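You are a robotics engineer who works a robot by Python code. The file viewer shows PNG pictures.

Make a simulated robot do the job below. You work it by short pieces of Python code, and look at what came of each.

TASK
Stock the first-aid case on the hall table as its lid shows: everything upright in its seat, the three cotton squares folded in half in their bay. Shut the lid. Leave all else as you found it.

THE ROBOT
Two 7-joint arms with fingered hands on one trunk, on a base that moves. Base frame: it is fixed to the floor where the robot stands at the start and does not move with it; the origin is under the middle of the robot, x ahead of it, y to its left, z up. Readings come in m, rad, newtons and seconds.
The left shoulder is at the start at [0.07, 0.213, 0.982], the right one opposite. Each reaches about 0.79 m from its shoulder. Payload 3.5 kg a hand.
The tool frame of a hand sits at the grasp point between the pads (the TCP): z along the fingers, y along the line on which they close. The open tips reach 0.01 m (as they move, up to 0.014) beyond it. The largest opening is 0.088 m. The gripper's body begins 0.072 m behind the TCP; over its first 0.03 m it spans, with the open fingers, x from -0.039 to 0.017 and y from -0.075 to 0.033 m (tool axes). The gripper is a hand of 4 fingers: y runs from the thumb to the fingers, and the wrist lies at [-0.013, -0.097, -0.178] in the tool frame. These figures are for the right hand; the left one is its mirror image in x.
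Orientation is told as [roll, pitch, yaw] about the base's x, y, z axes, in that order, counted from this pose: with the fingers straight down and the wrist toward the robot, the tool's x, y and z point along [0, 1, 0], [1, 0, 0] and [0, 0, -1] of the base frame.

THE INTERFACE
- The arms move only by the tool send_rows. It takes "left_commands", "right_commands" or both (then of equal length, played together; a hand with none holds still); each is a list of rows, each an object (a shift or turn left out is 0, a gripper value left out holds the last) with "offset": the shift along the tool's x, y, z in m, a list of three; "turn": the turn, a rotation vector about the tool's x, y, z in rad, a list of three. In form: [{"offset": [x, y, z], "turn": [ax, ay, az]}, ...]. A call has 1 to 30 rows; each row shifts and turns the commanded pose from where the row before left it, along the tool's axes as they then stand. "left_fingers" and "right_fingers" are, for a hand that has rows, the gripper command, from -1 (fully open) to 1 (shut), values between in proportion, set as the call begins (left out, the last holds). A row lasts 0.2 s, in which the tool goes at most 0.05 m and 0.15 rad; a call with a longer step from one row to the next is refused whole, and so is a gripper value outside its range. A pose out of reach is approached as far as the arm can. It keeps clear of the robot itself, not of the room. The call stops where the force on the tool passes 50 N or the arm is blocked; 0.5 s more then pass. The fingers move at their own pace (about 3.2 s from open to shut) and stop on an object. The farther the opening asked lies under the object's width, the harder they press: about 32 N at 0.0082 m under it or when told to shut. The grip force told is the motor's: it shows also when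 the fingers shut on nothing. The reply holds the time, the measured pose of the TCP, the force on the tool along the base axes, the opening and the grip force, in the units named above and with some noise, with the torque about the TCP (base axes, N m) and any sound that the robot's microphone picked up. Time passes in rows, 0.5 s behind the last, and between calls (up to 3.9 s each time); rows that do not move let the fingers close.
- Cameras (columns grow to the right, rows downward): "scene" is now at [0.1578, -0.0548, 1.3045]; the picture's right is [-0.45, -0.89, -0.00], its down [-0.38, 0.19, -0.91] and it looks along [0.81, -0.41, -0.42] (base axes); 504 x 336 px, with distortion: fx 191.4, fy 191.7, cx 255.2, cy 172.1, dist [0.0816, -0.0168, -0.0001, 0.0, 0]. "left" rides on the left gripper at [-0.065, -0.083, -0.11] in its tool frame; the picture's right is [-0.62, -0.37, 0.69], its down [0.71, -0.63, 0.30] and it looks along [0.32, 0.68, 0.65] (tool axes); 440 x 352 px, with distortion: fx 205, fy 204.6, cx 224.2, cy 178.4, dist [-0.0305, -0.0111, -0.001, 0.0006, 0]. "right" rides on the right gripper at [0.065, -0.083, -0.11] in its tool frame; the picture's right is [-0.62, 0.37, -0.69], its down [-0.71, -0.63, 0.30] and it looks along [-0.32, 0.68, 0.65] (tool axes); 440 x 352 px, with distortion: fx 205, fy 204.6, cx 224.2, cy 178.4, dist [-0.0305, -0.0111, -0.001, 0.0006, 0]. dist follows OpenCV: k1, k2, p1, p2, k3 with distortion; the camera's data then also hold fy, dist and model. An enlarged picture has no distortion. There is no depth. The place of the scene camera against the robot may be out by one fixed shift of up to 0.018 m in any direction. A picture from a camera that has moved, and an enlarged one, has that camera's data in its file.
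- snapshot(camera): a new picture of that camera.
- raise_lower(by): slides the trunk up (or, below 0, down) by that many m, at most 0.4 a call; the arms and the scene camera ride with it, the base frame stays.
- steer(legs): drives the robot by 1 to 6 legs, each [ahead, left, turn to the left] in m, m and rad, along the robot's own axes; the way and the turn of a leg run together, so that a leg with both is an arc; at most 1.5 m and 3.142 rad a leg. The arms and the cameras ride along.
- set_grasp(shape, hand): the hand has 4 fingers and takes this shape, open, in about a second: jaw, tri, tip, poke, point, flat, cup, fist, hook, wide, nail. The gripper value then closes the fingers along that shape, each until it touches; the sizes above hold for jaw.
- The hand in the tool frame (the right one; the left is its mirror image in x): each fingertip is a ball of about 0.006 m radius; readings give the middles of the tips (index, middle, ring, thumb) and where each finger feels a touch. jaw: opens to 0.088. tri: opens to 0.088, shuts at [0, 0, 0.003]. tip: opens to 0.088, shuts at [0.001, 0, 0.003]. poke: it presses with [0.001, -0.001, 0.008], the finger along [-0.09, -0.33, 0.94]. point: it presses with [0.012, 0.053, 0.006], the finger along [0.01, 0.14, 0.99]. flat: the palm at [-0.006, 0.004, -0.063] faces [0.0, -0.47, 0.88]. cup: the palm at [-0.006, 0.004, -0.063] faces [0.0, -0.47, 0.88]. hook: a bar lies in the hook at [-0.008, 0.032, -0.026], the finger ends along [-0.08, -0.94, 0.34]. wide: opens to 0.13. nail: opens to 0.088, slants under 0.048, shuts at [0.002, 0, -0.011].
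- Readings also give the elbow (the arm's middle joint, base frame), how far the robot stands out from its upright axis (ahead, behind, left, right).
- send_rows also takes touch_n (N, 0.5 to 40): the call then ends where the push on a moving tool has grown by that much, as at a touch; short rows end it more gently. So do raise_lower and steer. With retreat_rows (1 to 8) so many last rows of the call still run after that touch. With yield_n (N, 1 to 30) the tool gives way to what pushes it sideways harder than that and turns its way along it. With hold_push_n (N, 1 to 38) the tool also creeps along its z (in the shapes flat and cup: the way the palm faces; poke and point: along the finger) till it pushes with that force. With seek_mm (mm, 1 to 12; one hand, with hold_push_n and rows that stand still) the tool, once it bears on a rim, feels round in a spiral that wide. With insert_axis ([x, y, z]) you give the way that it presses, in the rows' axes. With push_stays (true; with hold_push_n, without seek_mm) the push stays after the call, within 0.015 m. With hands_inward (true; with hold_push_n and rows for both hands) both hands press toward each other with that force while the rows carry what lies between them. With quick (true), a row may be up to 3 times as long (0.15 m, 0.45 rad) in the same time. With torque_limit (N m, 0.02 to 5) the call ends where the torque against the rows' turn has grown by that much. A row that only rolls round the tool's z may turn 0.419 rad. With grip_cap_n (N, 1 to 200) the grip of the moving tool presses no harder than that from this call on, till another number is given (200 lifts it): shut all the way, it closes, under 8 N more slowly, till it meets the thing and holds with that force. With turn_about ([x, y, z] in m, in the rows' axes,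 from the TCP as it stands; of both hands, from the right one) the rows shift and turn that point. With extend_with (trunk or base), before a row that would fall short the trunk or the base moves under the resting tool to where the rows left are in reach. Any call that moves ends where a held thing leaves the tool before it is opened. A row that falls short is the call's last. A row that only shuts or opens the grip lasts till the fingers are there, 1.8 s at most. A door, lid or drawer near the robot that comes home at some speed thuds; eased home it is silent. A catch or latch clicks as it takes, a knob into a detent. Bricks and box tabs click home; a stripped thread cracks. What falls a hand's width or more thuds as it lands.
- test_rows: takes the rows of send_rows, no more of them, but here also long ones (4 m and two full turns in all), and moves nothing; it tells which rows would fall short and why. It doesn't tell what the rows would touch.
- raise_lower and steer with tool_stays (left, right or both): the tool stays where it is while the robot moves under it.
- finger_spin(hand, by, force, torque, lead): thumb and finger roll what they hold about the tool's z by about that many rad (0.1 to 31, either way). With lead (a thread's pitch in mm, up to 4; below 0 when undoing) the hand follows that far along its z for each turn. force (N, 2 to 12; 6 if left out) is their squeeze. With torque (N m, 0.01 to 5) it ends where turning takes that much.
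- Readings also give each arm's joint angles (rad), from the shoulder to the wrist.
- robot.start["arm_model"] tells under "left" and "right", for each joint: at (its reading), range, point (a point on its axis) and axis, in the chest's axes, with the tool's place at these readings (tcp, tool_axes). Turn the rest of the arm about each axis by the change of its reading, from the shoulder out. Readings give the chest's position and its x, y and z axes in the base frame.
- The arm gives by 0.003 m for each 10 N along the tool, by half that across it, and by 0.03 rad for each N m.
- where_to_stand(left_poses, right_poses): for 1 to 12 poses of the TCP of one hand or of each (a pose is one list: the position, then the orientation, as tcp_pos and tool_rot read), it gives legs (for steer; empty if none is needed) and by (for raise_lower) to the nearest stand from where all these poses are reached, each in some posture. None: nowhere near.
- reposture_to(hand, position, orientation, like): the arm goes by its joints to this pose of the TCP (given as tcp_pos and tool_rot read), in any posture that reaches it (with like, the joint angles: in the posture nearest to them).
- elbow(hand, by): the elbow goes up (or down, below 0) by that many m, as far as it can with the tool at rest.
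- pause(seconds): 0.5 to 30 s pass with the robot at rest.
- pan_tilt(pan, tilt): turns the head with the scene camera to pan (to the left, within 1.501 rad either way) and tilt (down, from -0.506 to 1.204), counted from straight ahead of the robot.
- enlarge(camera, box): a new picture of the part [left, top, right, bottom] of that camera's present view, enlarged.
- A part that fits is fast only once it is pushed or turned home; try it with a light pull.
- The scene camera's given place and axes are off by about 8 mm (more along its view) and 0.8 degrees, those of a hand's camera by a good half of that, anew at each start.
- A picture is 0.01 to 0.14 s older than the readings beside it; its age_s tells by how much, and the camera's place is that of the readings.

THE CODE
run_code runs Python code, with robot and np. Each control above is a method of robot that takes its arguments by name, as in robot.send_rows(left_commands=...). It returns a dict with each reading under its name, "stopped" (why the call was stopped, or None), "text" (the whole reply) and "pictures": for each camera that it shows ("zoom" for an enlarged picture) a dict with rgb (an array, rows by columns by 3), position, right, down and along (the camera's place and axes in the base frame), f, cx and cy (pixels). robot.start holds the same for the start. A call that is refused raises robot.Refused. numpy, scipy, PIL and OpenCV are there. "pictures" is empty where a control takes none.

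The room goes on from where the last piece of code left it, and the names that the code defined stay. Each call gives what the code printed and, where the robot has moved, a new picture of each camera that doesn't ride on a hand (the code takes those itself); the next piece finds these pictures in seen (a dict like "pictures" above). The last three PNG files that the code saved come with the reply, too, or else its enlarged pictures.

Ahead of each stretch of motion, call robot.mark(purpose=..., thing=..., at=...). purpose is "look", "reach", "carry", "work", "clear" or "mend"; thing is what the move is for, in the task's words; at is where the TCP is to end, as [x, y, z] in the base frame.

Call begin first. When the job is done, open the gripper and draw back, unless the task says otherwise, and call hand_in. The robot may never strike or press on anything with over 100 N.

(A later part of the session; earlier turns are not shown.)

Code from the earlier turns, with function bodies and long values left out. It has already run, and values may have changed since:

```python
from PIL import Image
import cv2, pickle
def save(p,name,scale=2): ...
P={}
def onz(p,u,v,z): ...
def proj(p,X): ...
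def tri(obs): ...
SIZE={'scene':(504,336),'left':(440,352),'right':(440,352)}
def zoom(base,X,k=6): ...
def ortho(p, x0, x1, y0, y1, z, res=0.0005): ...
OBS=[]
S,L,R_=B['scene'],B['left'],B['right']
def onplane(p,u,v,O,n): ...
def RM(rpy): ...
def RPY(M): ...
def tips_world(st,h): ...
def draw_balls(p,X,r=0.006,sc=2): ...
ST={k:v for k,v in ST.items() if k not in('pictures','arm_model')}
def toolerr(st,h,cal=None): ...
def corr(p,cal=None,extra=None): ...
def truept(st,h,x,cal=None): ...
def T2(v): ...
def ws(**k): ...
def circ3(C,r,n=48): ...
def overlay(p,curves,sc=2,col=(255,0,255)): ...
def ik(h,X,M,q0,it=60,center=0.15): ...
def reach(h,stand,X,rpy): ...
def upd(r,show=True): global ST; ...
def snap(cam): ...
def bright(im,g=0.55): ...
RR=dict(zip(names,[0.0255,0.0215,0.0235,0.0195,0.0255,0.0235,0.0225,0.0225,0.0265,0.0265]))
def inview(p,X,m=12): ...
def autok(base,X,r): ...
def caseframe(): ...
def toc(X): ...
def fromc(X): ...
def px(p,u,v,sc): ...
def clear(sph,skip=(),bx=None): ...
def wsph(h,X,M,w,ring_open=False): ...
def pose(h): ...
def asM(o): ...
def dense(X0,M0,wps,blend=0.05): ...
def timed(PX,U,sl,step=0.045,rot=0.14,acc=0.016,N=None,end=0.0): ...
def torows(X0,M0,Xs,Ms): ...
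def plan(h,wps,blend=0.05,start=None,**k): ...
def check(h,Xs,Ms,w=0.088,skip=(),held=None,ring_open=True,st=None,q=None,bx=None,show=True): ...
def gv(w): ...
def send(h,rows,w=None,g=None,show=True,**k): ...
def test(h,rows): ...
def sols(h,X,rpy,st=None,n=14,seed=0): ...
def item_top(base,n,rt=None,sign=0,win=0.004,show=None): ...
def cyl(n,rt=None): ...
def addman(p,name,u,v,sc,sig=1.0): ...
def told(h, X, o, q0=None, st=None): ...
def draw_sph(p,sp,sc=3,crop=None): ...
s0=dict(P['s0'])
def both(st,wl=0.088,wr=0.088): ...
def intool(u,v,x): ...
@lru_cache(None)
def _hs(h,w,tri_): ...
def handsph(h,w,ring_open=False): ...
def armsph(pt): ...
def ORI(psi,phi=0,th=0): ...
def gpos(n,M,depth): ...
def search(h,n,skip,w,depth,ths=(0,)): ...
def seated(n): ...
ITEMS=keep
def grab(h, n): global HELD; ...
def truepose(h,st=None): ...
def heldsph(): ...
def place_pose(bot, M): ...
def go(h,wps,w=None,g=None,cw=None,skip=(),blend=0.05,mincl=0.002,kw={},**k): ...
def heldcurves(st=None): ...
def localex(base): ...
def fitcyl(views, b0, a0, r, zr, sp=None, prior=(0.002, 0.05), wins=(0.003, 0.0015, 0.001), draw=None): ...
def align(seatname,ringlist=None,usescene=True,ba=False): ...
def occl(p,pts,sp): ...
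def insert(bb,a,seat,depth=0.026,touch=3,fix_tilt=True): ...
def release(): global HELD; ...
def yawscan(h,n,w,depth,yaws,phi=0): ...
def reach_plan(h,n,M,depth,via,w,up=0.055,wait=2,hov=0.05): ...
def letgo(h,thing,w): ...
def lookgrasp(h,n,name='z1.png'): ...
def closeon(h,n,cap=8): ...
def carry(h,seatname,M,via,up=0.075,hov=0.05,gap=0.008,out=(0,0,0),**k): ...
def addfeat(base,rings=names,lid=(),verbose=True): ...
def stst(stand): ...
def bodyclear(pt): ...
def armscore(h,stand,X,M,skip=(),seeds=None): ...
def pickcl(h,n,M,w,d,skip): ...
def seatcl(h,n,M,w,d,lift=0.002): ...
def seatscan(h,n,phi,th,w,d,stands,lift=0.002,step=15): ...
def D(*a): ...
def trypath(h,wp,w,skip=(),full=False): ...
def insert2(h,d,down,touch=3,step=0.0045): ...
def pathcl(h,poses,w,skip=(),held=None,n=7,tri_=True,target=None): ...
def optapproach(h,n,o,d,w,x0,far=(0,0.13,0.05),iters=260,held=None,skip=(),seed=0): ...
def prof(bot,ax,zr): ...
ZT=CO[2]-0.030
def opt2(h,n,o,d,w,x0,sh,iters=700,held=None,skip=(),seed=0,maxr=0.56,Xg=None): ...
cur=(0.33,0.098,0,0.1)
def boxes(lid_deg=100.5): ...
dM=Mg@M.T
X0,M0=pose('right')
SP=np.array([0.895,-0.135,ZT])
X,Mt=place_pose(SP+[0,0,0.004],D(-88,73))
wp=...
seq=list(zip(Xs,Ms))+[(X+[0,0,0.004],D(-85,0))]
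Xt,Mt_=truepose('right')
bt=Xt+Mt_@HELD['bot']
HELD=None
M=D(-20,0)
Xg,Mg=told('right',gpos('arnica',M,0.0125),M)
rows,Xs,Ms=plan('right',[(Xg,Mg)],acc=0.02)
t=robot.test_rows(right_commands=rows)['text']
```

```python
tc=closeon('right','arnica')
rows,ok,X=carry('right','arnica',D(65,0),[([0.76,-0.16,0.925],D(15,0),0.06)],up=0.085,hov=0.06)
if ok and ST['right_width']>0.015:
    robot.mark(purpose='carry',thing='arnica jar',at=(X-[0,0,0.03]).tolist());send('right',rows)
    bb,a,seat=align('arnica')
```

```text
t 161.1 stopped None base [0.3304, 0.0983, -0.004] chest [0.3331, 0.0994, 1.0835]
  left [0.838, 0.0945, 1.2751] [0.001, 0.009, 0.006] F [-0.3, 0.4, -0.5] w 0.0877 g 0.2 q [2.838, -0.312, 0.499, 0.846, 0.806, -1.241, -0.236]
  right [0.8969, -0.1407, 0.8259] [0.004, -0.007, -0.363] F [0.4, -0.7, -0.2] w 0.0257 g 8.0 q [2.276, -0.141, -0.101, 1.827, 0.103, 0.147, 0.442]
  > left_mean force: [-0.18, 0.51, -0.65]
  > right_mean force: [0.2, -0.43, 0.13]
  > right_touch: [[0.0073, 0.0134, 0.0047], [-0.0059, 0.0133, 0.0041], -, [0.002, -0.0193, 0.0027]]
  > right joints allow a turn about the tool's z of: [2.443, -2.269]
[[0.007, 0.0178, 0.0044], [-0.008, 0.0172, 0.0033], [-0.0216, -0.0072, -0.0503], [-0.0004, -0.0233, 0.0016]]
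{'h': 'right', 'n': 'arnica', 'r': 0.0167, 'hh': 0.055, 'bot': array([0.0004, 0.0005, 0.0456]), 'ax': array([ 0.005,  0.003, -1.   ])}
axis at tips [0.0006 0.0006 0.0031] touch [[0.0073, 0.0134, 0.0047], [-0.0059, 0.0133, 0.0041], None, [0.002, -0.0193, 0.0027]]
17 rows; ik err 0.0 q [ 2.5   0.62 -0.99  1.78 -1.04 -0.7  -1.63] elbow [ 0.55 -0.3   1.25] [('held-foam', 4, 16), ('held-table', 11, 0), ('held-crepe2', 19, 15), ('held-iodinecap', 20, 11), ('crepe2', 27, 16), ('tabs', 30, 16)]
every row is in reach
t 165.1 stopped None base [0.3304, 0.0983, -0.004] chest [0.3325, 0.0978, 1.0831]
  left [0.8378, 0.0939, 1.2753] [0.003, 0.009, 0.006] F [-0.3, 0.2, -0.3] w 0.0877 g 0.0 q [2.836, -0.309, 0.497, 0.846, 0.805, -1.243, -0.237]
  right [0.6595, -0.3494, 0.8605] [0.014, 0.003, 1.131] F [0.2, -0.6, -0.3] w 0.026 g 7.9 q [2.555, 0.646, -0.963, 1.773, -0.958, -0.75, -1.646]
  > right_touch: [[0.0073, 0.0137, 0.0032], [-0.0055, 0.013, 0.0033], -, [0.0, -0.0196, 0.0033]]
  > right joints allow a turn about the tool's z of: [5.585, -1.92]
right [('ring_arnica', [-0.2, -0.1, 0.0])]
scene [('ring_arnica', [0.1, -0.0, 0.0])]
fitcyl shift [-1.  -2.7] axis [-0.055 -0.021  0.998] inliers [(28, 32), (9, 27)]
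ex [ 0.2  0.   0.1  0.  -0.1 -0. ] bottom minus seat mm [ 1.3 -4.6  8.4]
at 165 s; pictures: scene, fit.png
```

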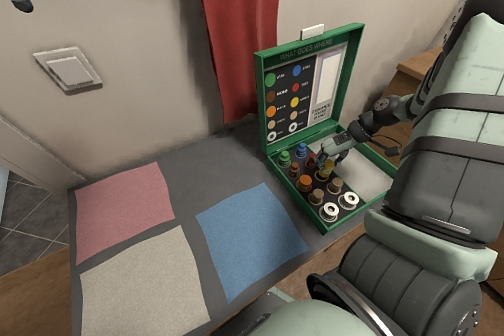

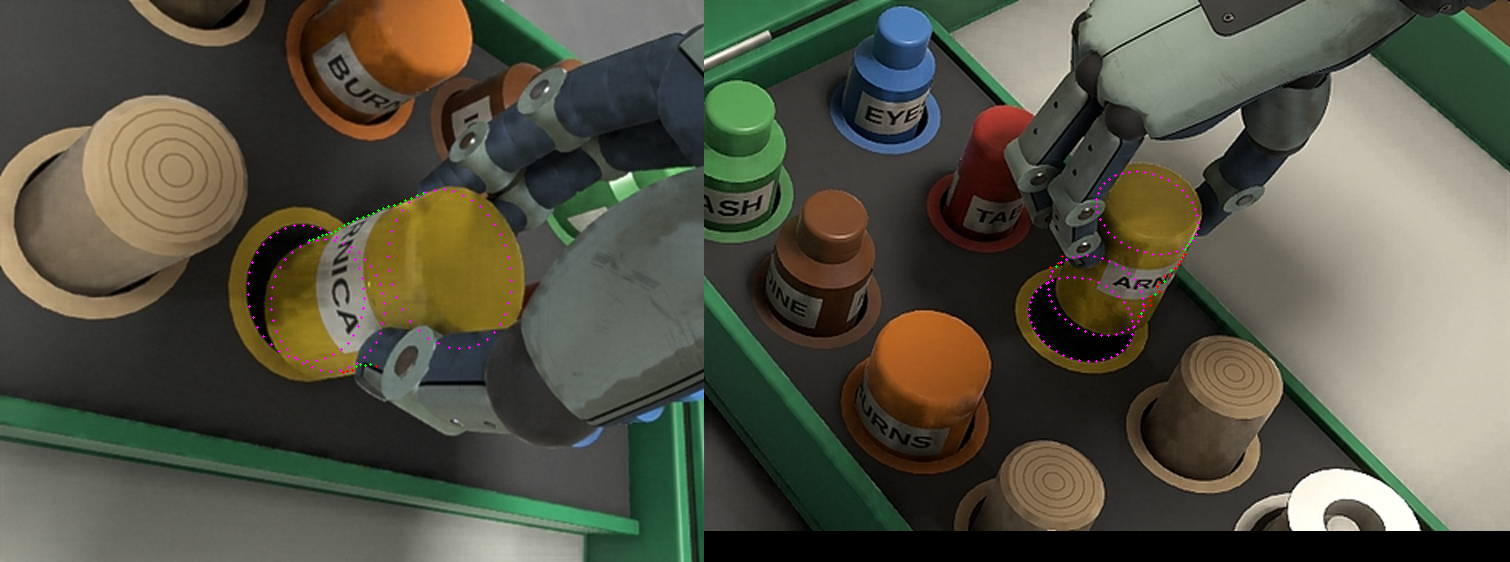

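```python
b=snap('right');bs=snap('scene')
p=zoom(b,seat+[0,0,0.03],2.6);ps=zoom(bs,seat+[0,0,0.03],6)
bt=seat+[-0.0002,-0.005,0.0084]
cv=prof(bt,np.array([0,0,1.]),[(0.002,0.0167),(0.0535,0.0167)])+[circ3(seat,RR['arnica']-0.005)]
q=corr(p);q['rgb']=bright(q['rgb'],0.7);Image.fromarray(overlay(q,cv,2.2)).save('z1.png')
qs=corr(ps);qs['rgb']=bright(qs['rgb'],0.7);Image.fromarray(overlay(qs,cv,3)[200:850,450:1150]).save('z2.png')
```

```text
at 165 s; pictures: z1.png, z2.png
```

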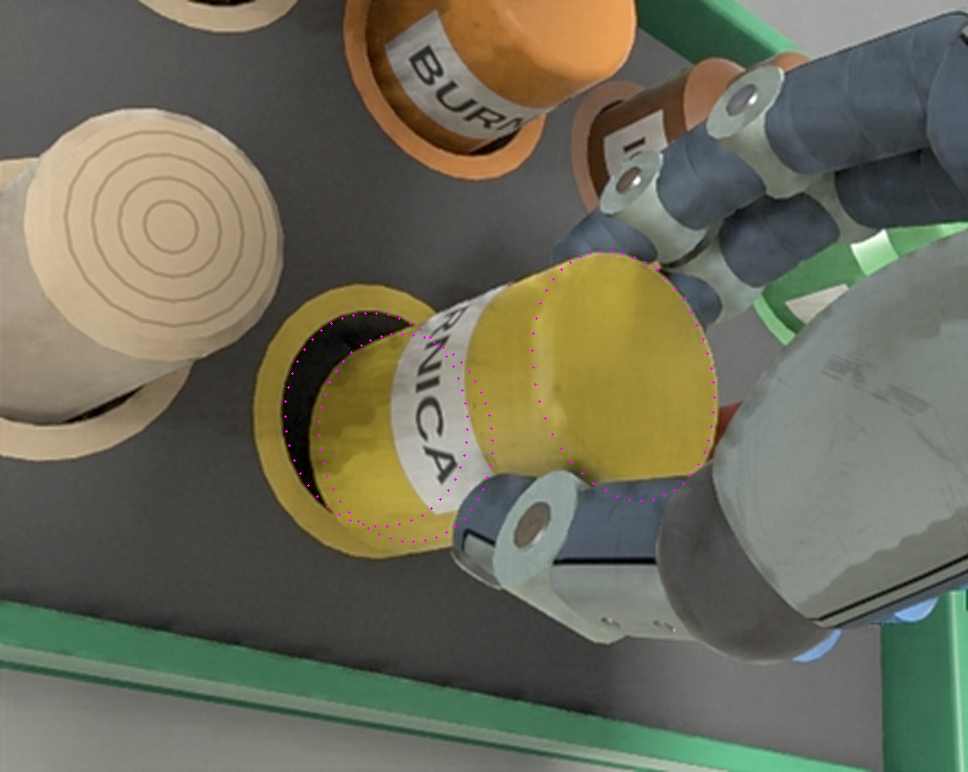

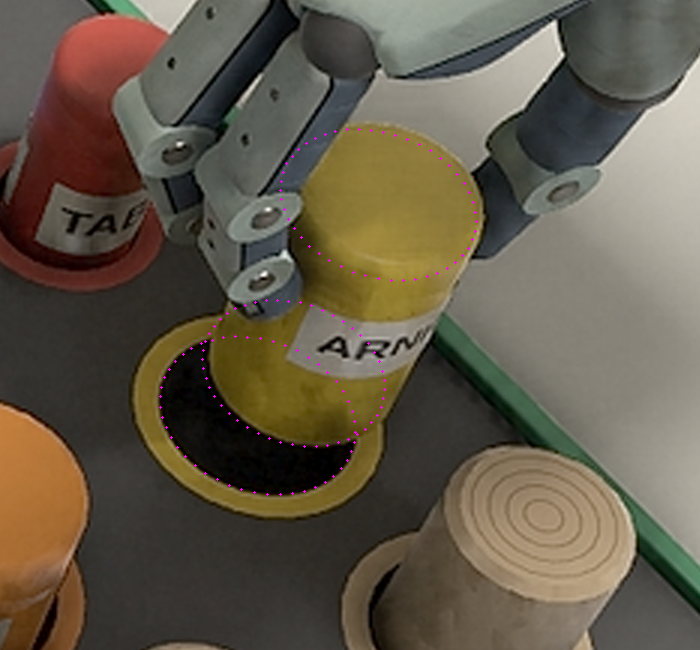

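```python
dp=insert(seat+[-0.0004,-0.0057,0.0084],np.array([0,0,1.]),seat,depth=0.025)
b=snap('right');p=zoom(b,seat+[0,0,0.015],2.3);save(p,'z1.png')
```

```text
t 167.6 stopped stopped in row 9 (right hand): the force on the tool changed by as much as was asked; the commanded pose now lies on the row's line, as far along as the tool got base [0.3304, 0.0982, -0.004] chest [0.3328, 0.0978, 1.083]
  left [0.8385, 0.0937, 1.2748] [0.003, 0.009, 0.006] F [-0.6, 0.6, -0.7] w 0.0877 g 0.1 q [2.836, -0.311, 0.496, 0.845, 0.805, -1.243, -0.237]
  right [0.6605, -0.3438, 0.8315] [0.014, 0.005, 1.131] F [0.0, -0.1, 0.1] w 0.026 g 8.2 q [2.473, 0.675, -0.913, 1.777, -0.935, -0.684, -1.689]
  > right_touch: [[0.0069, 0.0131, 0.0018], [-0.0064, 0.0116, 0.0034], -, [-0.0002, -0.0197, 0.0023]]
  > right joints allow a turn about the tool's z of: [5.585, -1.92]
  > stopped in row 9 (right hand): the force on the tool changed by as much as was asked; the commanded pose now lies on the row's line, as far along as the tool got
went [  1.    5.6 -29. ] asked [0.4 5.7 0. ] below top mm 20.6
at 168 s; pictures: scene, z1.png
```

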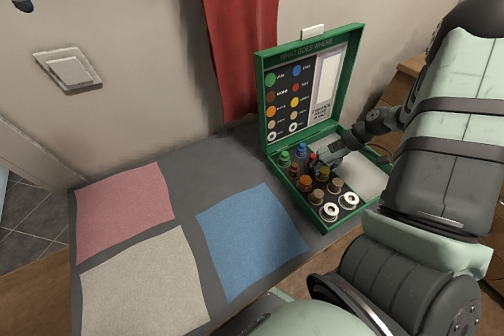

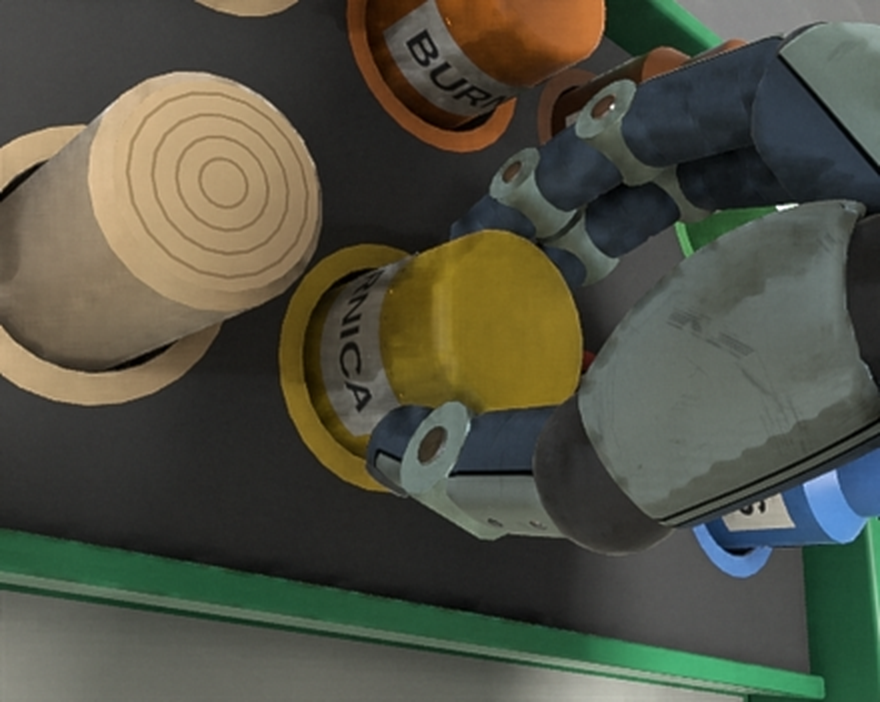

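```python
bs=snap('scene');bl=snap('left')
def mosaic(base,x0,x1,y0,y1,z,res=0.0008,k=3.0,ex=None):
    xs=np.arange(x1,x0,-res);ys=np.arange(y1,y0,-res);XX,YY=np.meshgrid(xs,ys,indexing='ij')
    pts=np.stack([XX.ravel(),YY.ravel(),np.full(XX.size,z)],1);cb=corr(base,extra=ex)
    out=ortho(cb,x0,x1,y0,y1,z,res).copy();uv0=proj(cb,pts);W,H=SIZE[base['cam']]
    front=((pts-cb['position'])@cb['along'])>0.3*np.linalg.norm(pts-cb['position'],axis=1)
    todo=front&(uv0[:,0]>3)&(uv0[:,0]<W-3)&(uv0[:,1]>3)&(uv0[:,1]<H-3);out.reshape(-1,3)[~todo]=0
    for it in range(14):
        if todo.sum()<200: break
        u0=uv0[todo];i=np.argmin(u0[:,1]+0.3*u0[:,0]);w,hh_=W/k,H/k
        l=np.clip(u0[np.abs(u0[:,1]-u0[i,1])<hh_*0.9,0].min()-4,0,W-w);t=np.clip(u0[i,1]-6,0,H-hh_)
        p=robot.enlarge(camera=base['cam'],box=[int(l),int(t),int(l+w),int(t+hh_)])['pictures']['zoom'];p['cam']=base['cam'];p['st']=base['st'];cp=corr(p,extra=ex)
        uv=proj(cp,pts);ok=todo&(uv[:,0]>1)&(uv[:,0]<p['rgb'].shape[1]-2)&(uv[:,1]>1)&(uv[:,1]<p['rgb'].shape[0]-2)
        o=ortho(cp,x0,x1,y0,y1,z,res);out.reshape(-1,3)[ok]=o.reshape(-1,3)[ok]
        inb=todo&(uv0[:,0]>=l)&(uv0[:,0]<=l+w)&(uv0[:,1]>=t)&(uv0[:,1]<=t+hh_);todo&=~(ok|inb)
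    return out,(x1,y1,res)
def grid(im,g,step=0.05):
    x1,y1,res=g;im=im.copy()
    for x in np.arange(np.floor(x1/step)*step,x1-im.shape[0]*res,-step):
        r=int((x1-x)/res);cv2.line(im,(0,r),(10,r),(255,255,0),1);cv2.putText(im,'%.2f'%x,(12,r+4),0,0.4,(255,255,0),1)
    for y in np.arange(np.floor(y1/step)*step,y1-im.shape[1]*res,-step):
        c=int((y1-y)/res);cv2.line(im,(c,0),(c,10),(255,255,0),1);cv2.putText(im,'%.2f'%y,(c-14,22),0,0.4,(255,255,0),1)
    return im
im,g=mosaic(bs,0.46,1.09,-0.23,0.43,ZT+0.001,res=0.0006,k=2.6);MOS0=(im,g)
Image.fromarray(grid(im,g)).save('o.png')
```

```text
at 168 s; pictures: o.png
```

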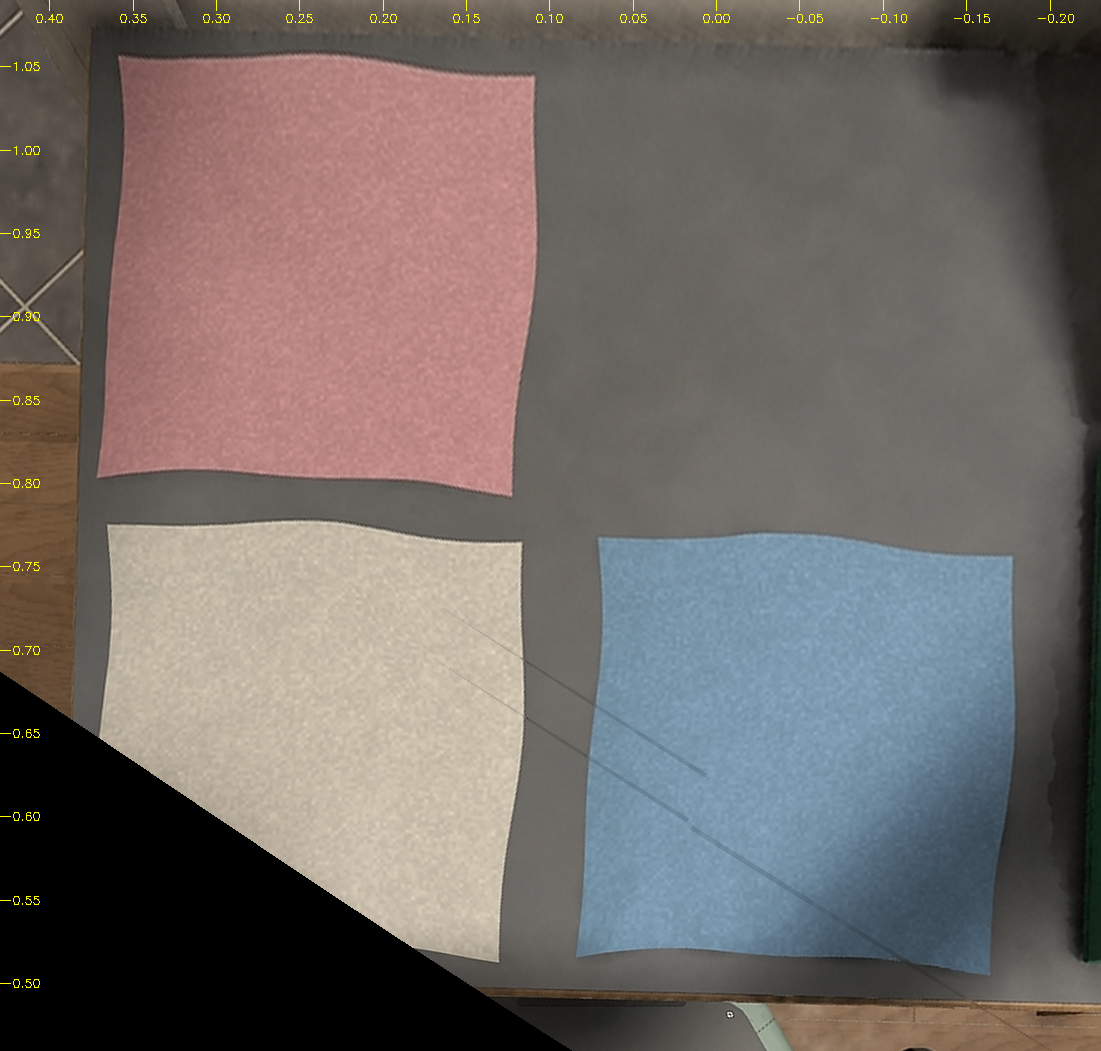

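```python
release()
print(tri([px(P['s1'],400,60,2),px(bs,33,53,1)]),tri([px(P['s1'],446,119,2),px(bs,104,80,1)]))
sc2=corr(OBS[[i for i,o in enumerate(OBS) if o[0]['cam']=='scene' and abs(o[0]['position'][2]-1.4504)<1e-3][0]][0])
s2=dict(sc2);s2.update(f=191.4,fy=191.7,cx=255.2,cy=172.1,dist=S['dist'])
def pp_(p,u,v,sc): return (p,(u+0.5)/sc-0.5,(v+0.5)/sc-0.5)
print('sideboard top corner',tri([px(s0,1030,482,3),pp_(s2,771,172,2),px(bs,397,66,1)]))
print('front edge',onz(*px(s0,1500,628,3),0.9),onz(*px(s0,1030,482,3),0.9))
print('foot',onz(*px(s0,1185,918,3),0.0),onz(*px(s0,1280,1005,3),0.0))
cS=corr(P['s1'])
for n,(u,v) in {'legL':(380,585),'legR':(695,594),'boot':(565,502),'boot2':(608,504),'doorframe':(345,243),'door':(240,345),'door2':(180,420)}.items(): print(n,onz(*pp_(cS,u,v,2),0.0))
for u,v in[(300,30),(345,150),(375,240)]: print('frame',onplane(*px(P['s1'],u,v,2),np.array([1.06,0,0]),np.array([1,0,0.])))
def mp(c,r): return np.array([g[0]-r*g[2],g[1]-c*g[2],ZT])
CL={'pink':[mp(118,56),mp(535,76),mp(512,496),mp(97,478)],'blue':[mp(598,537),mp(1013,557),mp(990,975),mp(576,957)],'white':[mp(107,525),mp(522,543),mp(499,962),mp(84,944)]}
def pinchpts(C,inset=0.032):
    b_=(C[0]+C[1])/2;f_=(C[2]+C[3])/2;d=(b_-f_)/np.linalg.norm(b_-f_);return b_-d*inset,f_+d*inset,np.degrees(np.arctan2(d[1],d[0]))
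for k in CL: print(k,pinchpts(CL[k]))
far,near,an=pinchpts(CL['pink'])
ws(left_poses=[[*far,*RPY(D(-90+an,12))]],right_poses=[[*near,*RPY(D(90+an,0))]])
for k in['blue','white']:
    far,near,an=pinchpts(CL[k]);ws(left_poses=[[*far,*RPY(D(-90+an,0))]],right_poses=[[*near,*RPY(D(90+an,0))]])
ws(left_poses=[[0.755,y,z,*RPY(D(-91,0))] for y,z in[(-0.41,0.8),(-0.58,0.95)]],right_poses=[[0.565,y,z,*RPY(D(89,0))] for y,z in[(-0.41,0.8),(-0.58,0.95)]])
```

```text
(array([1.0786, 0.1864, 1.1416]), [0.0008319650921013144, 0.0008319650921012542]) (array([1.1425, 0.1171, 1.0344]), [0.005706128603988182, 0.005706128603988336])
sideboard top corner (array([ 0.9562, -1.1117,  0.8243]), [0.005433978087120449, 0.0033829165097712883, 0.0021598554137294535])
front edge [ 0.3034 -1.036   0.9   ] [ 0.8376 -0.9574  0.9   ]
foot [ 0.4773 -1.2034  0.    ] [ 0.3157 -1.2008  0.    ]
legL [0.5269 0.3609 0.    ]
legR [ 0.4997 -0.5213  0.    ]
boot [ 0.7513 -0.1924  0.    ]
boot2 [ 0.7447 -0.3331  0.    ]
doorframe [2.5034 1.0587 0.    ]
door [1.5307 1.2458 0.    ]
door2 [1.1108 1.2561 0.    ]
frame [1.06   0.3463 1.1813]
frame [1.06   0.3302 0.9944]
frame [1.06   0.321  0.7909]
pink (array([1.0184, 0.2358, 0.779 ]), array([0.8298, 0.2456, 0.779 ]), np.float64(-2.9913578407343717))
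blue (array([ 0.7298, -0.0516,  0.779 ]), array([ 0.5424, -0.0415,  0.779 ]), np.float64(-3.0737900646942085))
white (array([0.7376, 0.2431, 0.779 ]), array([0.5502, 0.2533, 0.779 ]), np.float64(-3.141961136936234))
{'stopped': None, 'text': 'legs: [[0.15, -0.075, 0.0]]\nby: 0.0', 'legs': [[0.15, -0.075, 0.0]], 'by': 0.0}
{'stopped': None, 'text': 'legs: [[0.0, 0.0, -0.262]]\nby: 0.0', 'legs': [[0.0, 0.0, -0.262]], 'by': 0.0}
{'stopped': None, 'text': 'legs: []\nby: 0.0', 'legs': [], 'by': 0.0}
{'stopped': None, 'text': 'legs: [[0.075, -0.3, 0.0], [0.0, 0.0, -0.524]]\nby: 0.0', 'legs': [[0.075, -0.3, 0.0], [0.0, 0.0, -0.524]], 'by': 0.0}
at 168 s; pictures: scene
```

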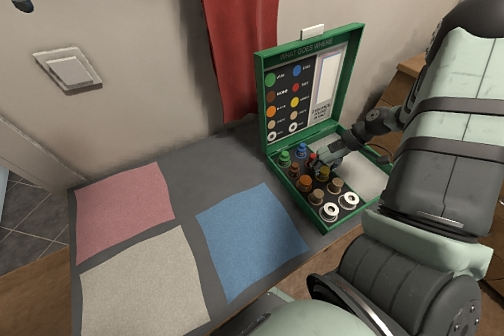

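```python
_boxes2=boxes
def boxes(lid_deg=100.5):
    b_=_boxes2(lid_deg);I=np.eye(3)
    for n,lo,hi in(('switch',[1.055,0.09,1.04],[1.08,0.2,1.15]),('frame',[1.052,0.315,0],[1.08,0.45,2])):
        lo,hi=np.array(lo),np.array(hi);b_[n]=((lo+hi)/2,I,(hi-lo)/2)
    return b_
BX=boxes()
def two(stand,far,near,an,phl=0,phr=0):
    a=armscore('left',stand,np.array(far),D(-90+an,phl));b_=armscore('right',stand,np.array(near),D(90+an,phr));return round(float(a[0]),2),round(float(b_[0]),2)
far,near,an=pinchpts(CL['pink'],0.035)
for s in[(0.33,0.098,0,0.1),(0.38,0.07,0,0.1),(0.38,0.07,0,0.03),(0.40,0.05,0,0.1),(0.36,0.1,-0.2,0.1)]:
    print('pink',s,two(s,far+[0,0,0.006],near+[0,0,0.006],an,12),two(s,far+[-0.04,0,0.15],near+[-0.04,0,0.15],an,12),two(s,far+[-0.17,-0.12,0.21],near+[-0.17,-0.12,0.21],an,12))
for s in[(0.2,-0.45,0,0.1),(0.2,-0.4,0,0.1),(0.25,-0.35,0,0.1),(0.25,-0.3,-0.2,0.1),(0.3,-0.25,-0.3,0.1),(0.2,-0.4,0,0.2),(0.15,-0.45,0,0.1)]:
    print('bay',s,[two(s,fromc([0.09,y,z]),fromc([-0.09,y,z]),-1.5,6) for y,z in[(-0.10,0.19),(-0.27,0.15),(-0.23,0.04),(-0.105,-0.01)]])
for k,ss in[('blue',[(0.2,-0.05,0,0.1),(0.2,-0.15,0,0.1),(0.2,-0.25,0,0.1),(0.22,-0.33,0,0.1)]),('white',[(0.2,0.1,0,0.1),(0.2,0.0,0,0.1)])]:
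    far,near,an=pinchpts(CL[k],0.035)
    for s in ss: print(k,s,two(s,far+[0,0,0.006],near+[0,0,0.006],an),two(s,far+[0,0,0.21],near+[0,0,0.21],an))
```

```text
pink (0.33, 0.098, 0, 0.1) (-0.04, 0.13) (0.46, 0.21) (0.51, 0.09)
pink (0.38, 0.07, 0, 0.1) (0.16, 0.11) (0.56, 0.19) (0.37, 0.03)
pink (0.38, 0.07, 0, 0.03) (0.16, 0.14) (0.56, 0.21) (0.27, -0.02)
pink (0.4, 0.05, 0, 0.1) (0.16, 0.08) (0.56, 0.16) (0.3, 0.03)
pink (0.36, 0.1, -0.2, 0.1) (0.16, -0.03) (0.56, 0.07) (0.27, 0.15)
bay (0.2, -0.45, 0, 0.1) [(0.6, 0.19), (0.25, 0.23), (0.3, 0.3), (0.49, 0.34)]
bay (0.2, -0.4, 0, 0.1) [(0.51, 0.13), (0.12, 0.27), (0.3, 0.3), (0.41, 0.4)]
bay (0.25, -0.35, 0, 0.1) [(0.48, -0.03), (0.07, 0.19), (0.24, 0.14), (0.36, 0.19)]
bay (0.25, -0.3, -0.2, 0.1) [(0.51, 0.07), (0.21, 0.27), (0.38, 0.35), (0.46, 0.33)]
bay (0.3, -0.25, -0.3, 0.1) [(0.43, -0.0), (0.23, 0.28), (0.39, 0.34), (0.47, 0.24)]
bay (0.2, -0.4, 0, 0.2) [(0.47, 0.36), (0.14, 0.31), (0.23, 0.44), (0.34, 0.37)]
bay (0.15, -0.45, 0, 0.1) [(0.54, 0.32), (0.15, 0.29), (0.29, 0.47), (0.46, 0.33)]
blue (0.2, -0.05, 0, 0.1) (0.43, 0.37) (0.54, 0.1)
blue (0.2, -0.15, 0, 0.1) (0.59, 0.26) (0.6, 0.25)
blue (0.2, -0.25, 0, 0.1) (0.75, 0.08) (0.57, 0.18)
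blue (0.22, -0.33, 0, 0.1) (0.77, -0.06) (0.51, -0.02)
white (0.2, 0.1, 0, 0.1) (0.66, 0.18) (0.61, 0.27)
white (0.2, 0.0, 0, 0.1) (0.8, -0.01) (0.61, 0.07)
at 168 s; pictures: none, as the robot has not moved
```

```python
def plan2(wl,wr,**k):
    n=max(len(plan('left',wl,**k)[0]),len(plan('right',wr,**k)[0]))
    return plan('left',wl,N=n,**k),plan('right',wr,N=n,**k)
def try2(wl,wr,w=0.045,skip=(),**k):
    L_,R2=plan2(wl,wr,**k)
    check('left',L_[1]+toolerr(ST,'left')[0],L_[2],w=w,skip=skip,ring_open=False);check('right',R2[1]+toolerr(ST,'right')[0],R2[2],w=w,skip=skip,ring_open=True)
    d=min((np.linalg.norm((a:=wsph('left',xl,ml,w))[:,None,:3]-(b_:=wsph('right',xr,mr,w,True))[None,:,:3],axis=2)-a[:,None,3]-b_[None,:,3]).min() for xl,ml,xr,mr in zip(L_[1],L_[2],R2[1],R2[2]))
    t=robot.test_rows(left_commands=L_[0][:30],right_commands=R2[0][:30])['text'];print('hands apart',round(d,3),[l for l in t.split('\n') if 'fingertips' not in l])
    return L_[0],R2[0],('fall short' not in t)
def send2(rl,rr,w=None,g=None,show=True,**k):
    a=dict(left_commands=rl,right_commands=rr)
    if w is not None: a.update(left_fingers=gv(w),right_fingers=gv(w))
    if g is not None: a.update(left_fingers=g,right_fingers=g)
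    return upd(robot.send_rows(**a,**k),show)
far,near,an=pinchpts(CL['pink'],0.035);sh_=np.array([-0.045,0,0])
X0,M0=pose('right')
wl=[([0.84,0.24,1.06],D(-50,5),0.1),(far+sh_+[-0.005,0,0.045],D(-90+an,12))]
wr=[(X0+[0,0,0.07],M0,0.035),([0.72,-0.05,0.92],D(75,0),0.1),(near+sh_+[0,0,0.045],D(90+an,0))]
rl,rr,ok=try2(wl,wr,skip=['arnica'])
wl2=wl[:1]+[(far+sh_+[0,0,0.004],D(-90+an,12))];wr2=wr[:2]+[(near+sh_+[0,0,0.004],D(90+an,0))]
_=try2(wl2,wr2,skip=['arnica'])
```

```text
18 rows; ik err 0.0 q [ 1.78  0.35  0.72  0.94  0.15 -0.87 -1.98] elbow [0.68 0.39 1.12] [('table', 37, 17), ('frame', 66, 17), ('wall', 78, 17), ('switch', 121, 13), ('towel', 252, 0), ('lidL', 341, 0)]
18 rows; ik err 0.0 q [ 2.04 -0.21  0.63  1.42 -0.11 -0.35 -1.06] elbow [ 0.67 -0.04  1.19] [('burns', 19, 0), ('tabs', 22, 0), ('foam', 26, 0), ('crepe2', 29, 0), ('iodine', 37, 0), ('iodinecap', 37, 0)]
hands apart 0.066 ['every row is in reach']
18 rows; ik err 0.0 q [ 1.67  0.3   0.7   0.82  0.08 -0.88 -1.98] elbow [0.69 0.38 1.09] [('table', -4, 17), ('frame', 61, 17), ('wall', 73, 17), ('switch', 128, 12), ('towel', 253, 0), ('lidL', 341, 0)]
18 rows; ik err 0.0 q [ 1.92 -0.22  0.62  1.38 -0.08 -0.3  -1.12] elbow [ 0.68 -0.03  1.16] [('table', -3, 17), ('burns', 19, 0), ('tabs', 22, 0), ('foam', 26, 0), ('crepe2', 29, 0), ('iodine', 37, 0)]
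hands apart 0.069 ['every row is in reach']
at 168 s; pictures: scene
```

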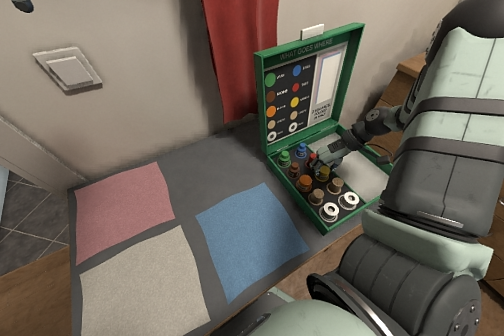

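```python
letgo('right','arnica jar',0.043)
robot.mark(purpose='reach',thing='pink cotton square',at=far.tolist())
rl,rr,ok=try2(wl,wr,skip=['arnica'])
send2(rl,rr,w=0.044)
upd(robot.steer(legs=[[0.045,0,0]]))
B={c:snap(c) for c in SIZE}
def mark_pts(p,pts,sc=2,curves=()):
    im=overlay(p,list(curves),sc)
    for X in pts:
        u=(proj(p,X)[0]+0.5)*sc-0.5;cv2.drawMarker(im,(int(u[0]),int(u[1])),(0,255,0),cv2.MARKER_CROSS,14,1)
    return im
for c in['left','right']: Image.fromarray(mark_pts(corr(B[c]),CL['pink']+CL['white']+[far,near],2.2)).save(c+'.png')
```

```text
18 rows; ik err 0.0 q [ 1.78  0.35  0.72  0.94  0.15 -0.87 -1.98] elbow [0.68 0.39 1.12] [('table', 37, 17), ('frame', 66, 17), ('wall', 78, 17), ('switch', 121, 13), ('towel', 253, 0), ('lidL', 342, 0)]
18 rows; ik err 0.0 q [ 2.04 -0.21  0.63  1.42 -0.11 -0.35 -1.06] elbow [ 0.67 -0.04  1.19] [('burns', 19, 0), ('tabs', 22, 0), ('foam', 27, 0), ('crepe2', 29, 0), ('iodine', 37, 0), ('iodinecap', 37, 0)]
hands apart 0.066 ['every row is in reach']
t 173.8 stopped None base [0.3304, 0.0982, -0.004] chest [0.3341, 0.1013, 1.0831]
  left [0.9649, 0.2372, 0.8242] [0.209, -0.002, -1.621] F [-0.1, 0.6, -0.4] w 0.044 g 0.1 q [1.831, 0.312, 0.511, 0.969, -0.157, -0.85, -1.744]
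  right [0.7878, 0.2464, 0.8246] [-0.002, -0.002, 1.519] F [0.3, -0.3, 0.1] w 0.0434 g 0.0 q [2.082, -0.241, 0.564, 1.463, -0.197, -0.312, -1.004]
  > left joints allow a turn about the tool's z of: [0.524, -1.745]
  > right joints allow a turn about the tool's z of: [0.698, -1.047]
t 175.4 stopped None base [0.3709, 0.0986, 0.002] chest [0.3787, 0.1015, 1.083]
  left [1.0086, 0.2369, 0.8245] [0.209, -0.003, -1.621] F [-0.7, 0.6, -0.2] w 0.044 g 0.0 q [1.833, 0.314, 0.51, 0.976, -0.157, -0.846, -1.744]
  right [0.8319, 0.2466, 0.8249] [-0.004, -0.002, 1.519] F [0.5, -0.4, 0.0] w 0.0434 g 0.1 q [2.084, -0.241, 0.564, 1.464, -0.197, -0.312, -1.004]
Traceback (most recent call last):
  File "code101", line 13, in <module>
    for c in['left','right']: Image.fromarray(mark_pts(corr(B[c]),CL['pink']+CL['white']+[far,near],2.2)).save(c+'.png')
                                              ~~~~~~~~^^^^^^^^^^^^^^^^^^^^^^^^^^^^^^^^^^^^^^^^^^^^^^^^^^
  File "code101", line 11, in mark_pts
    u=(proj(p,X)[0]+0.5)*sc-0.5;cv2.drawMarker(im,(int(u[0]),int(u[1])),(0,255,0),cv2.MARKER_CROSS,14,1)
                                ~~~~~~~~~~~~~~^^^^^^^^^^^^^^^^^^^^^^^^^^^^^^^^^^^^^^^^^^^^^^^^^^^^^^^^^^
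cv2.error: OpenCV(4.12.0) :-1: error: (-5:Bad argument) in function 'drawMarker'
> Overload resolution failed:
>  - Can't parse 'position'. Sequence item with index 0 has a wrong type
>  - Can't parse 'position'. Sequence item with index 0 has a wrong type
at 175 s; pictures: scene, left.png
```

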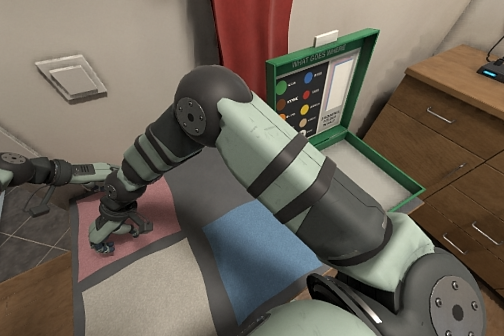

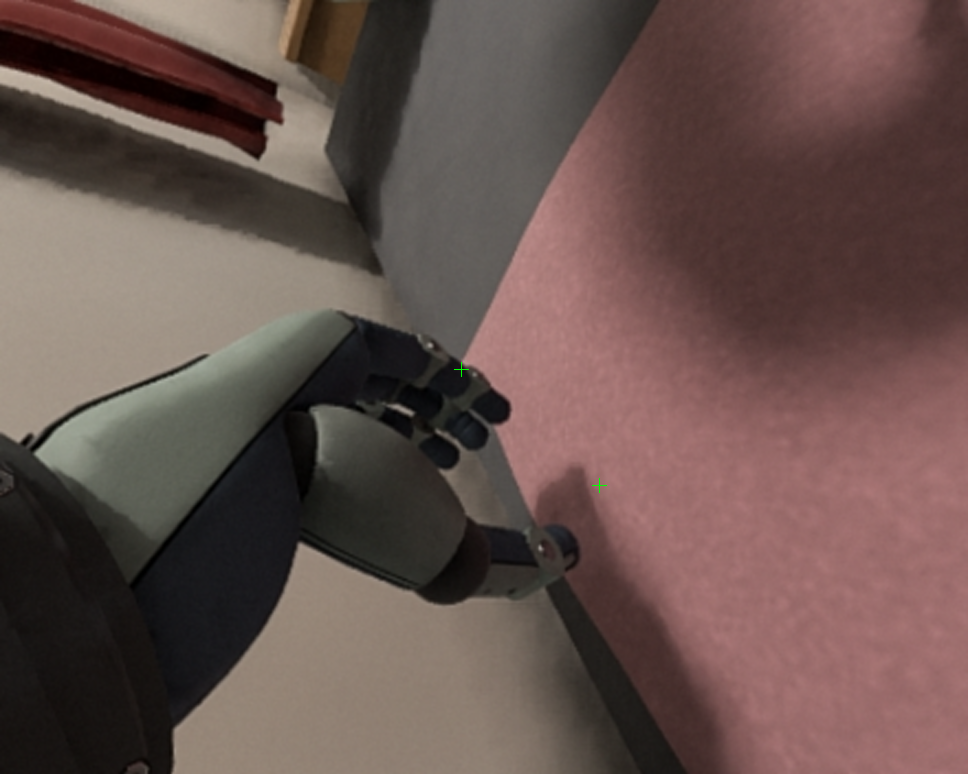

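```python
def mark_pts(p,pts,sc=2,curves=()):
    im=overlay(p,list(curves),sc)
    for X in pts:
        u=(proj(p,X)[0]+0.5)*sc-0.5
        if np.all(np.abs(u)<4000) and (X-p['position'])@p['along']>0: cv2.drawMarker(im,(int(u[0]),int(u[1])),(0,255,0),cv2.MARKER_CROSS,14,1)
    return im
ims=[]
for h_ in['left','right']:
    T=np.array([truept(ST,h_,x) for x in tips_world(ST,h_)]);p=zoom(B['scene'],T[[0,1,3]].mean(0),6);P['tips'+h_]=p;q=corr(p);q['rgb']=bright(q['rgb'],0.7);ims.append(draw_balls(q,T,sc=2))
Image.fromarray(np.vstack(ims)).save('o.png')
im0,g0=MOS0
hsv=cv2.cvtColor(im0,cv2.COLOR_RGB2HSV);mk=((im0[...,0].astype(int)-im0[...,1])>22)&(im0[...,2].astype(int)>im0[...,1]-12)
cn=max(cv2.findContours(mk.astype(np.uint8),cv2.RETR_EXTERNAL,cv2.CHAIN_APPROX_NONE)[0],key=cv2.contourArea)[::8,0]
PINKO=np.array([[g0[0]-r*g0[2],g0[1]-c*g0[2],ZT+0.001] for c,r in cn])
ims=[]
for c in['left','right']:
    o=ortho(corr(B[c]),0.76,1.09,0.08,0.40,ZT+0.001,0.0005).copy()
    for X in PINKO: cv2.circle(o,(int((0.40-X[1])/0.0005),int((1.09-X[0])/0.0005)),1,(0,255,0),-1)
    ims.append(o)
Image.fromarray(np.hstack(ims)).save('o2.png')
```

```text
at 175 s; pictures: o.png, o2.png
```

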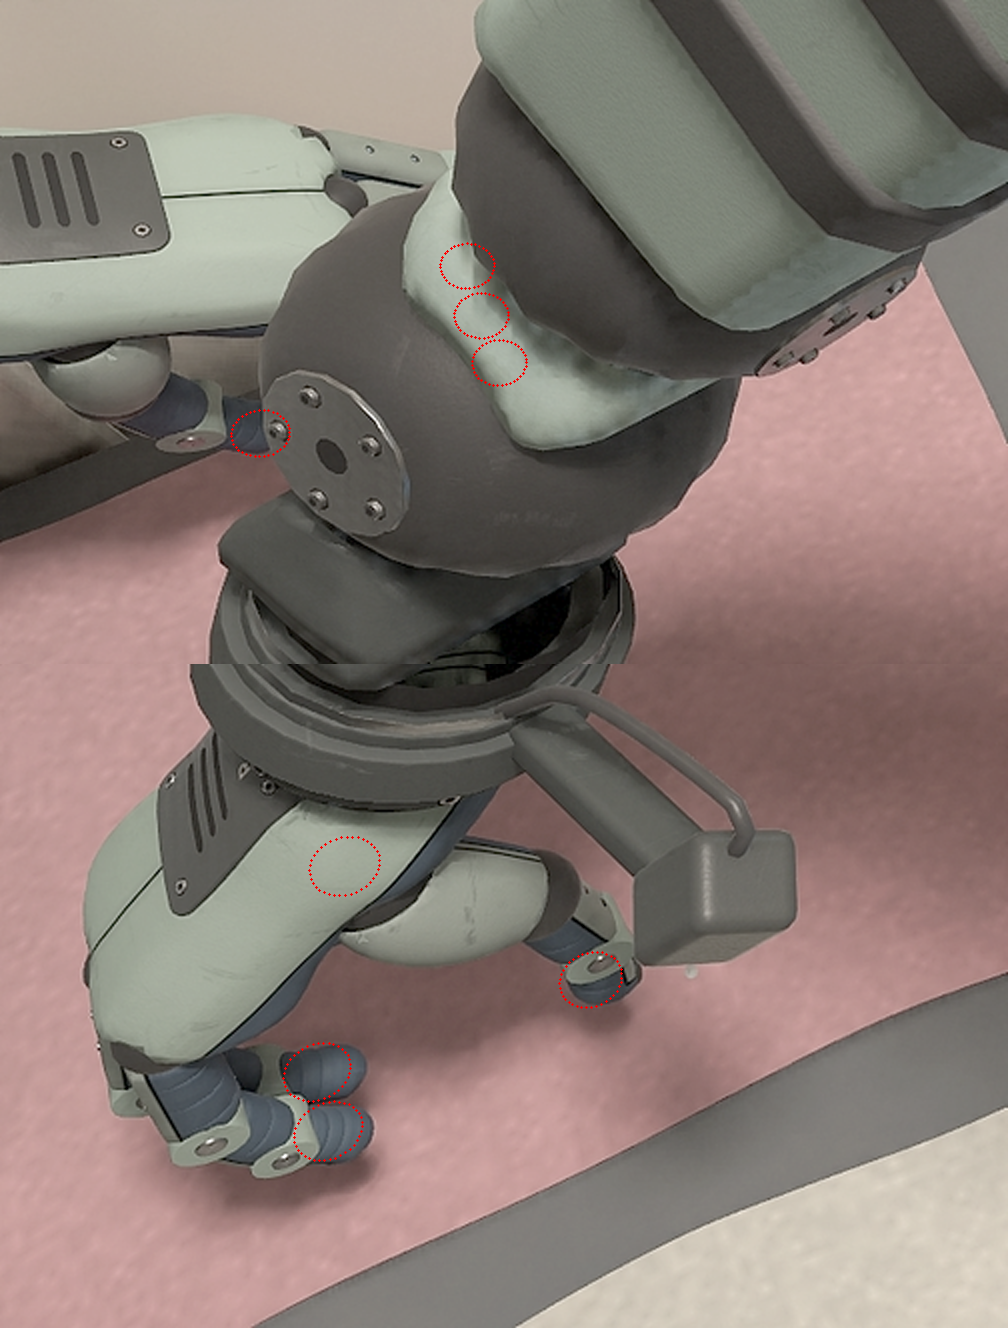

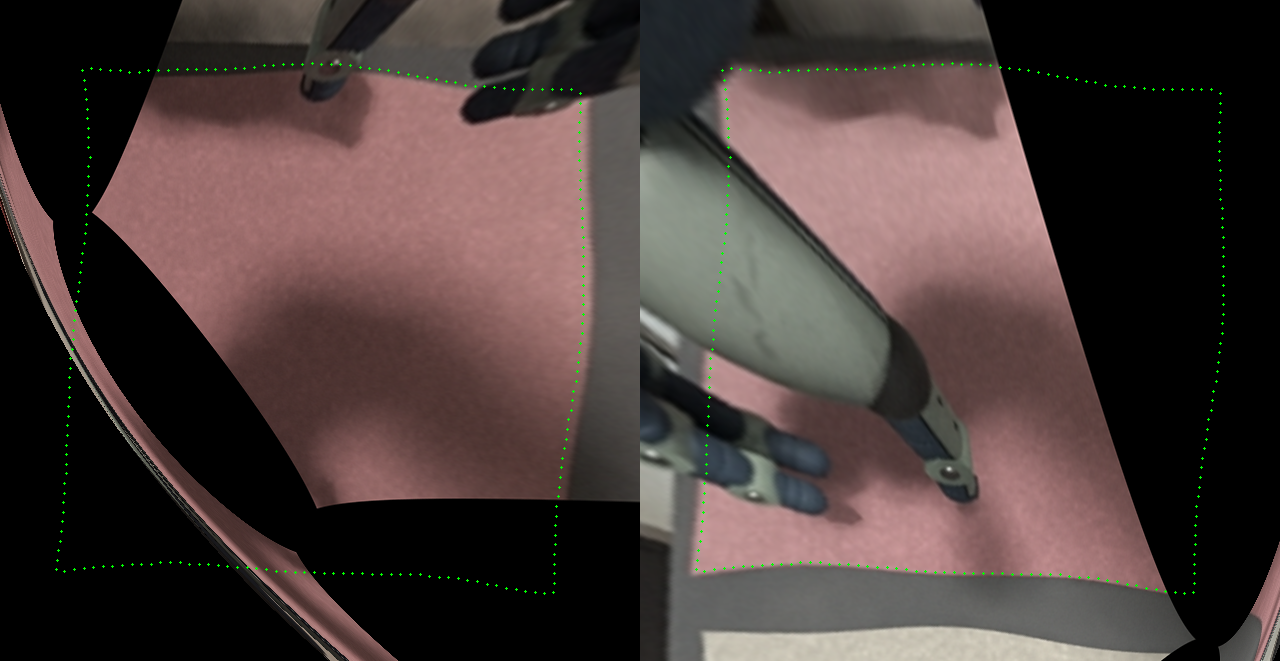

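```python
XL,ML=told('left',far+[-0.001,-0.0025,0.0165],D(-90+an,12));XR,MR=told('right',near+[0,0.0025,0.0155],D(90+an,0))
L_,R2=plan2([(XL,ML)],[(XR,MR)],acc=0.01)
send2(L_[0],R2[0],show=False)
send2([{}]*4,[{}]*4,hold_push_n=3.5)
for h_ in['left','right']: print(h_,truepose(h_)[0],ST[h_+'_fingertips'])
B={c:snap(c) for c in SIZE}
ims=[]
for c in['left','right']:
    p=zoom(B[c],np.array(ST[c+'_tcp_pos']),2.0);ims.append(cv2.resize(bright(p['rgb'],0.75),None,fx=1.6,fy=1.6))
Image.fromarray(np.hstack(ims)).save('o.png')
```

```text
t 177.8 stopped None base [0.3708, 0.0986, 0.002] chest [0.3784, 0.1014, 1.0833]
  left [1.0144, 0.2331, 0.7873] [0.201, -0.002, -1.621] F [-0.6, 0.6, 0.8] w 0.044 g 0.1 q [1.705, 0.272, 0.527, 0.838, -0.176, -0.867, -1.751]
  right [0.8388, 0.2437, 0.7924] [-0.002, 0.0, 1.51] F [0.4, 0.3, 3.8] w 0.0434 g 0.1 q [1.974, -0.23, 0.569, 1.403, -0.148, -0.295, -1.072]
  > left_mean force: [-0.33, 0.48, -0.19]
  > left_touch: [[-0.0082, 0.0298, 0.01], -, -, -]
  > right_mean force: [0.34, -0.25, 1.77]
  > left joints allow a turn about the tool's z of: [0.175, -1.571]
  > right joints allow a turn about the tool's z of: [0.873, -0.873]
left [1.0161 0.2334 0.7897] [[-0.0053, 0.0278, 0.004], [0.0095, 0.0275, 0.003], [0.0235, 0.0288, 0.0001], [-0.0003, -0.0282, 0.0016]]
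right [0.8331 0.2479 0.7915] [[0.0066, 0.0279, 0.003], [-0.0081, 0.0283, 0.003], [-0.0214, -0.0057, -0.0467], [0.0006, -0.028, 0.0029]]
at 178 s; pictures: scene, o.png
```

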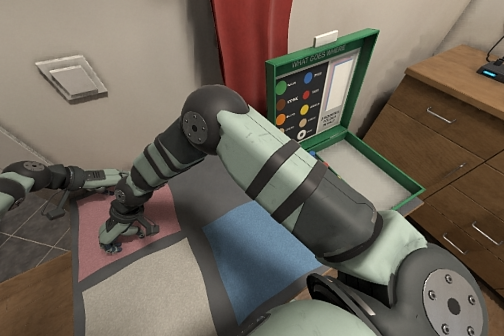

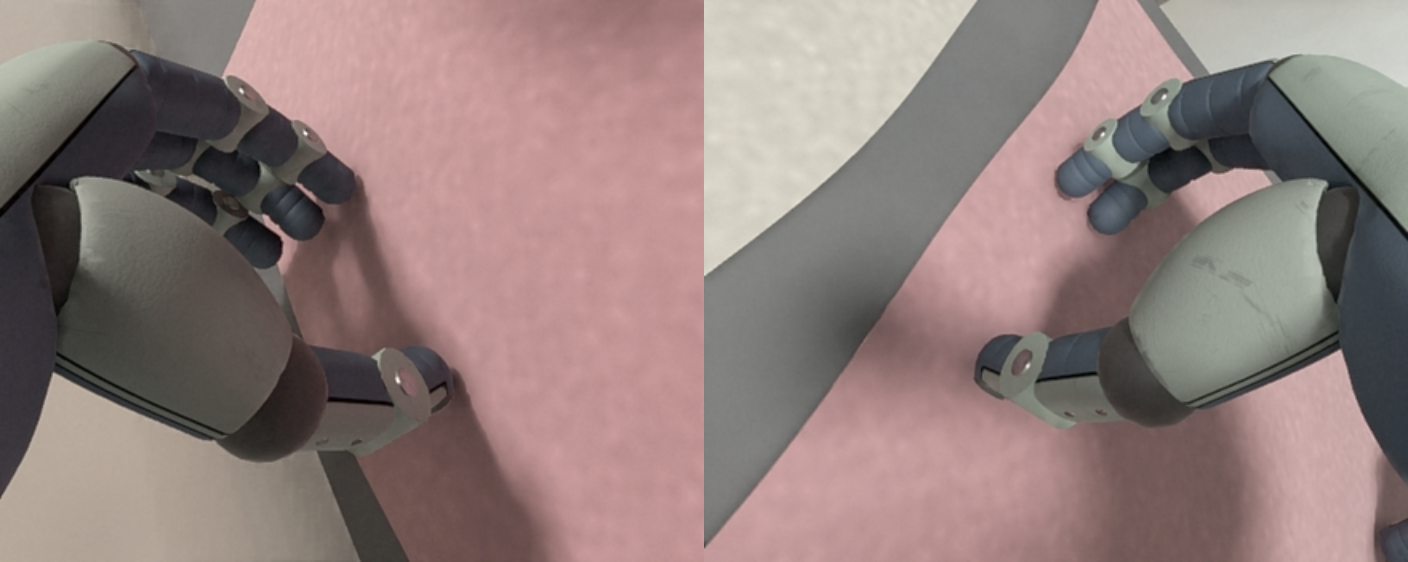

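```python
robot.mark(purpose='work',thing='pink cotton square: pinch up its middle line',at=ST['left_tcp_pos'])
send2([{'turn':[-0.045,0,0],'offset':[0,0,0.001]},{},{}],[{}]*3,hold_push_n=4)
for h_ in['left','right']: print(h_,truepose(h_)[0],ST[h_+'_fingertips'],ST[h_+'_moment'])
B={c:snap(c) for c in SIZE}
ims=[]
for c in['left','right']:
    p=zoom(B[c],np.array(ST[c+'_tcp_pos']),2.5);ims.append(cv2.resize(bright(p['rgb'],0.75),None,fx=1.6,fy=1.6))
Image.fromarray(np.hstack(ims)).save('o.png')
```

```text
t 178.9 stopped None base [0.3708, 0.0986, 0.002] chest [0.3775, 0.1008, 1.0835]
  left [1.0146, 0.2332, 0.7876] [0.208, -0.038, -1.635] F [-1.6, -0.2, 5.1] w 0.0437 g 0.0 q [1.676, 0.288, 0.557, 0.801, -0.204, -0.897, -1.759]
  right [0.8391, 0.244, 0.7922] [-0.002, -0.002, 1.51] F [0.2, -0.3, 6.2] w 0.0446 g 0.1 q [1.967, -0.232, 0.567, 1.396, -0.15, -0.298, -1.072]
  > left_mean force: [-1.48, 0.16, 4.45]
  > left_touch: [-, -, -, [-0.0033, -0.0313, 0.0098]]
  > right_mean force: [0.63, -0.68, 4.33]
  > left joints allow a turn about the tool's z of: [0.175, -1.745]
  > right joints allow a turn about the tool's z of: [0.873, -0.873]
left [1.0163 0.2336 0.79  ] [[-0.0053, 0.0278, 0.004], [0.0095, 0.0275, 0.003], [0.0235, 0.0288, 0.0001], [-0.0004, -0.0283, 0.0023]] [0.1, -0.03, 0.05]
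right [0.8334 0.2482 0.7913] [[0.0075, 0.0285, 0.0027], [-0.007, 0.0275, 0.0033], [-0.0214, -0.0057, -0.0467], [-0.0006, -0.0298, 0.0025]] [-0.09, 0.03, -0.01]
at 179 s; pictures: scene, o.png
```

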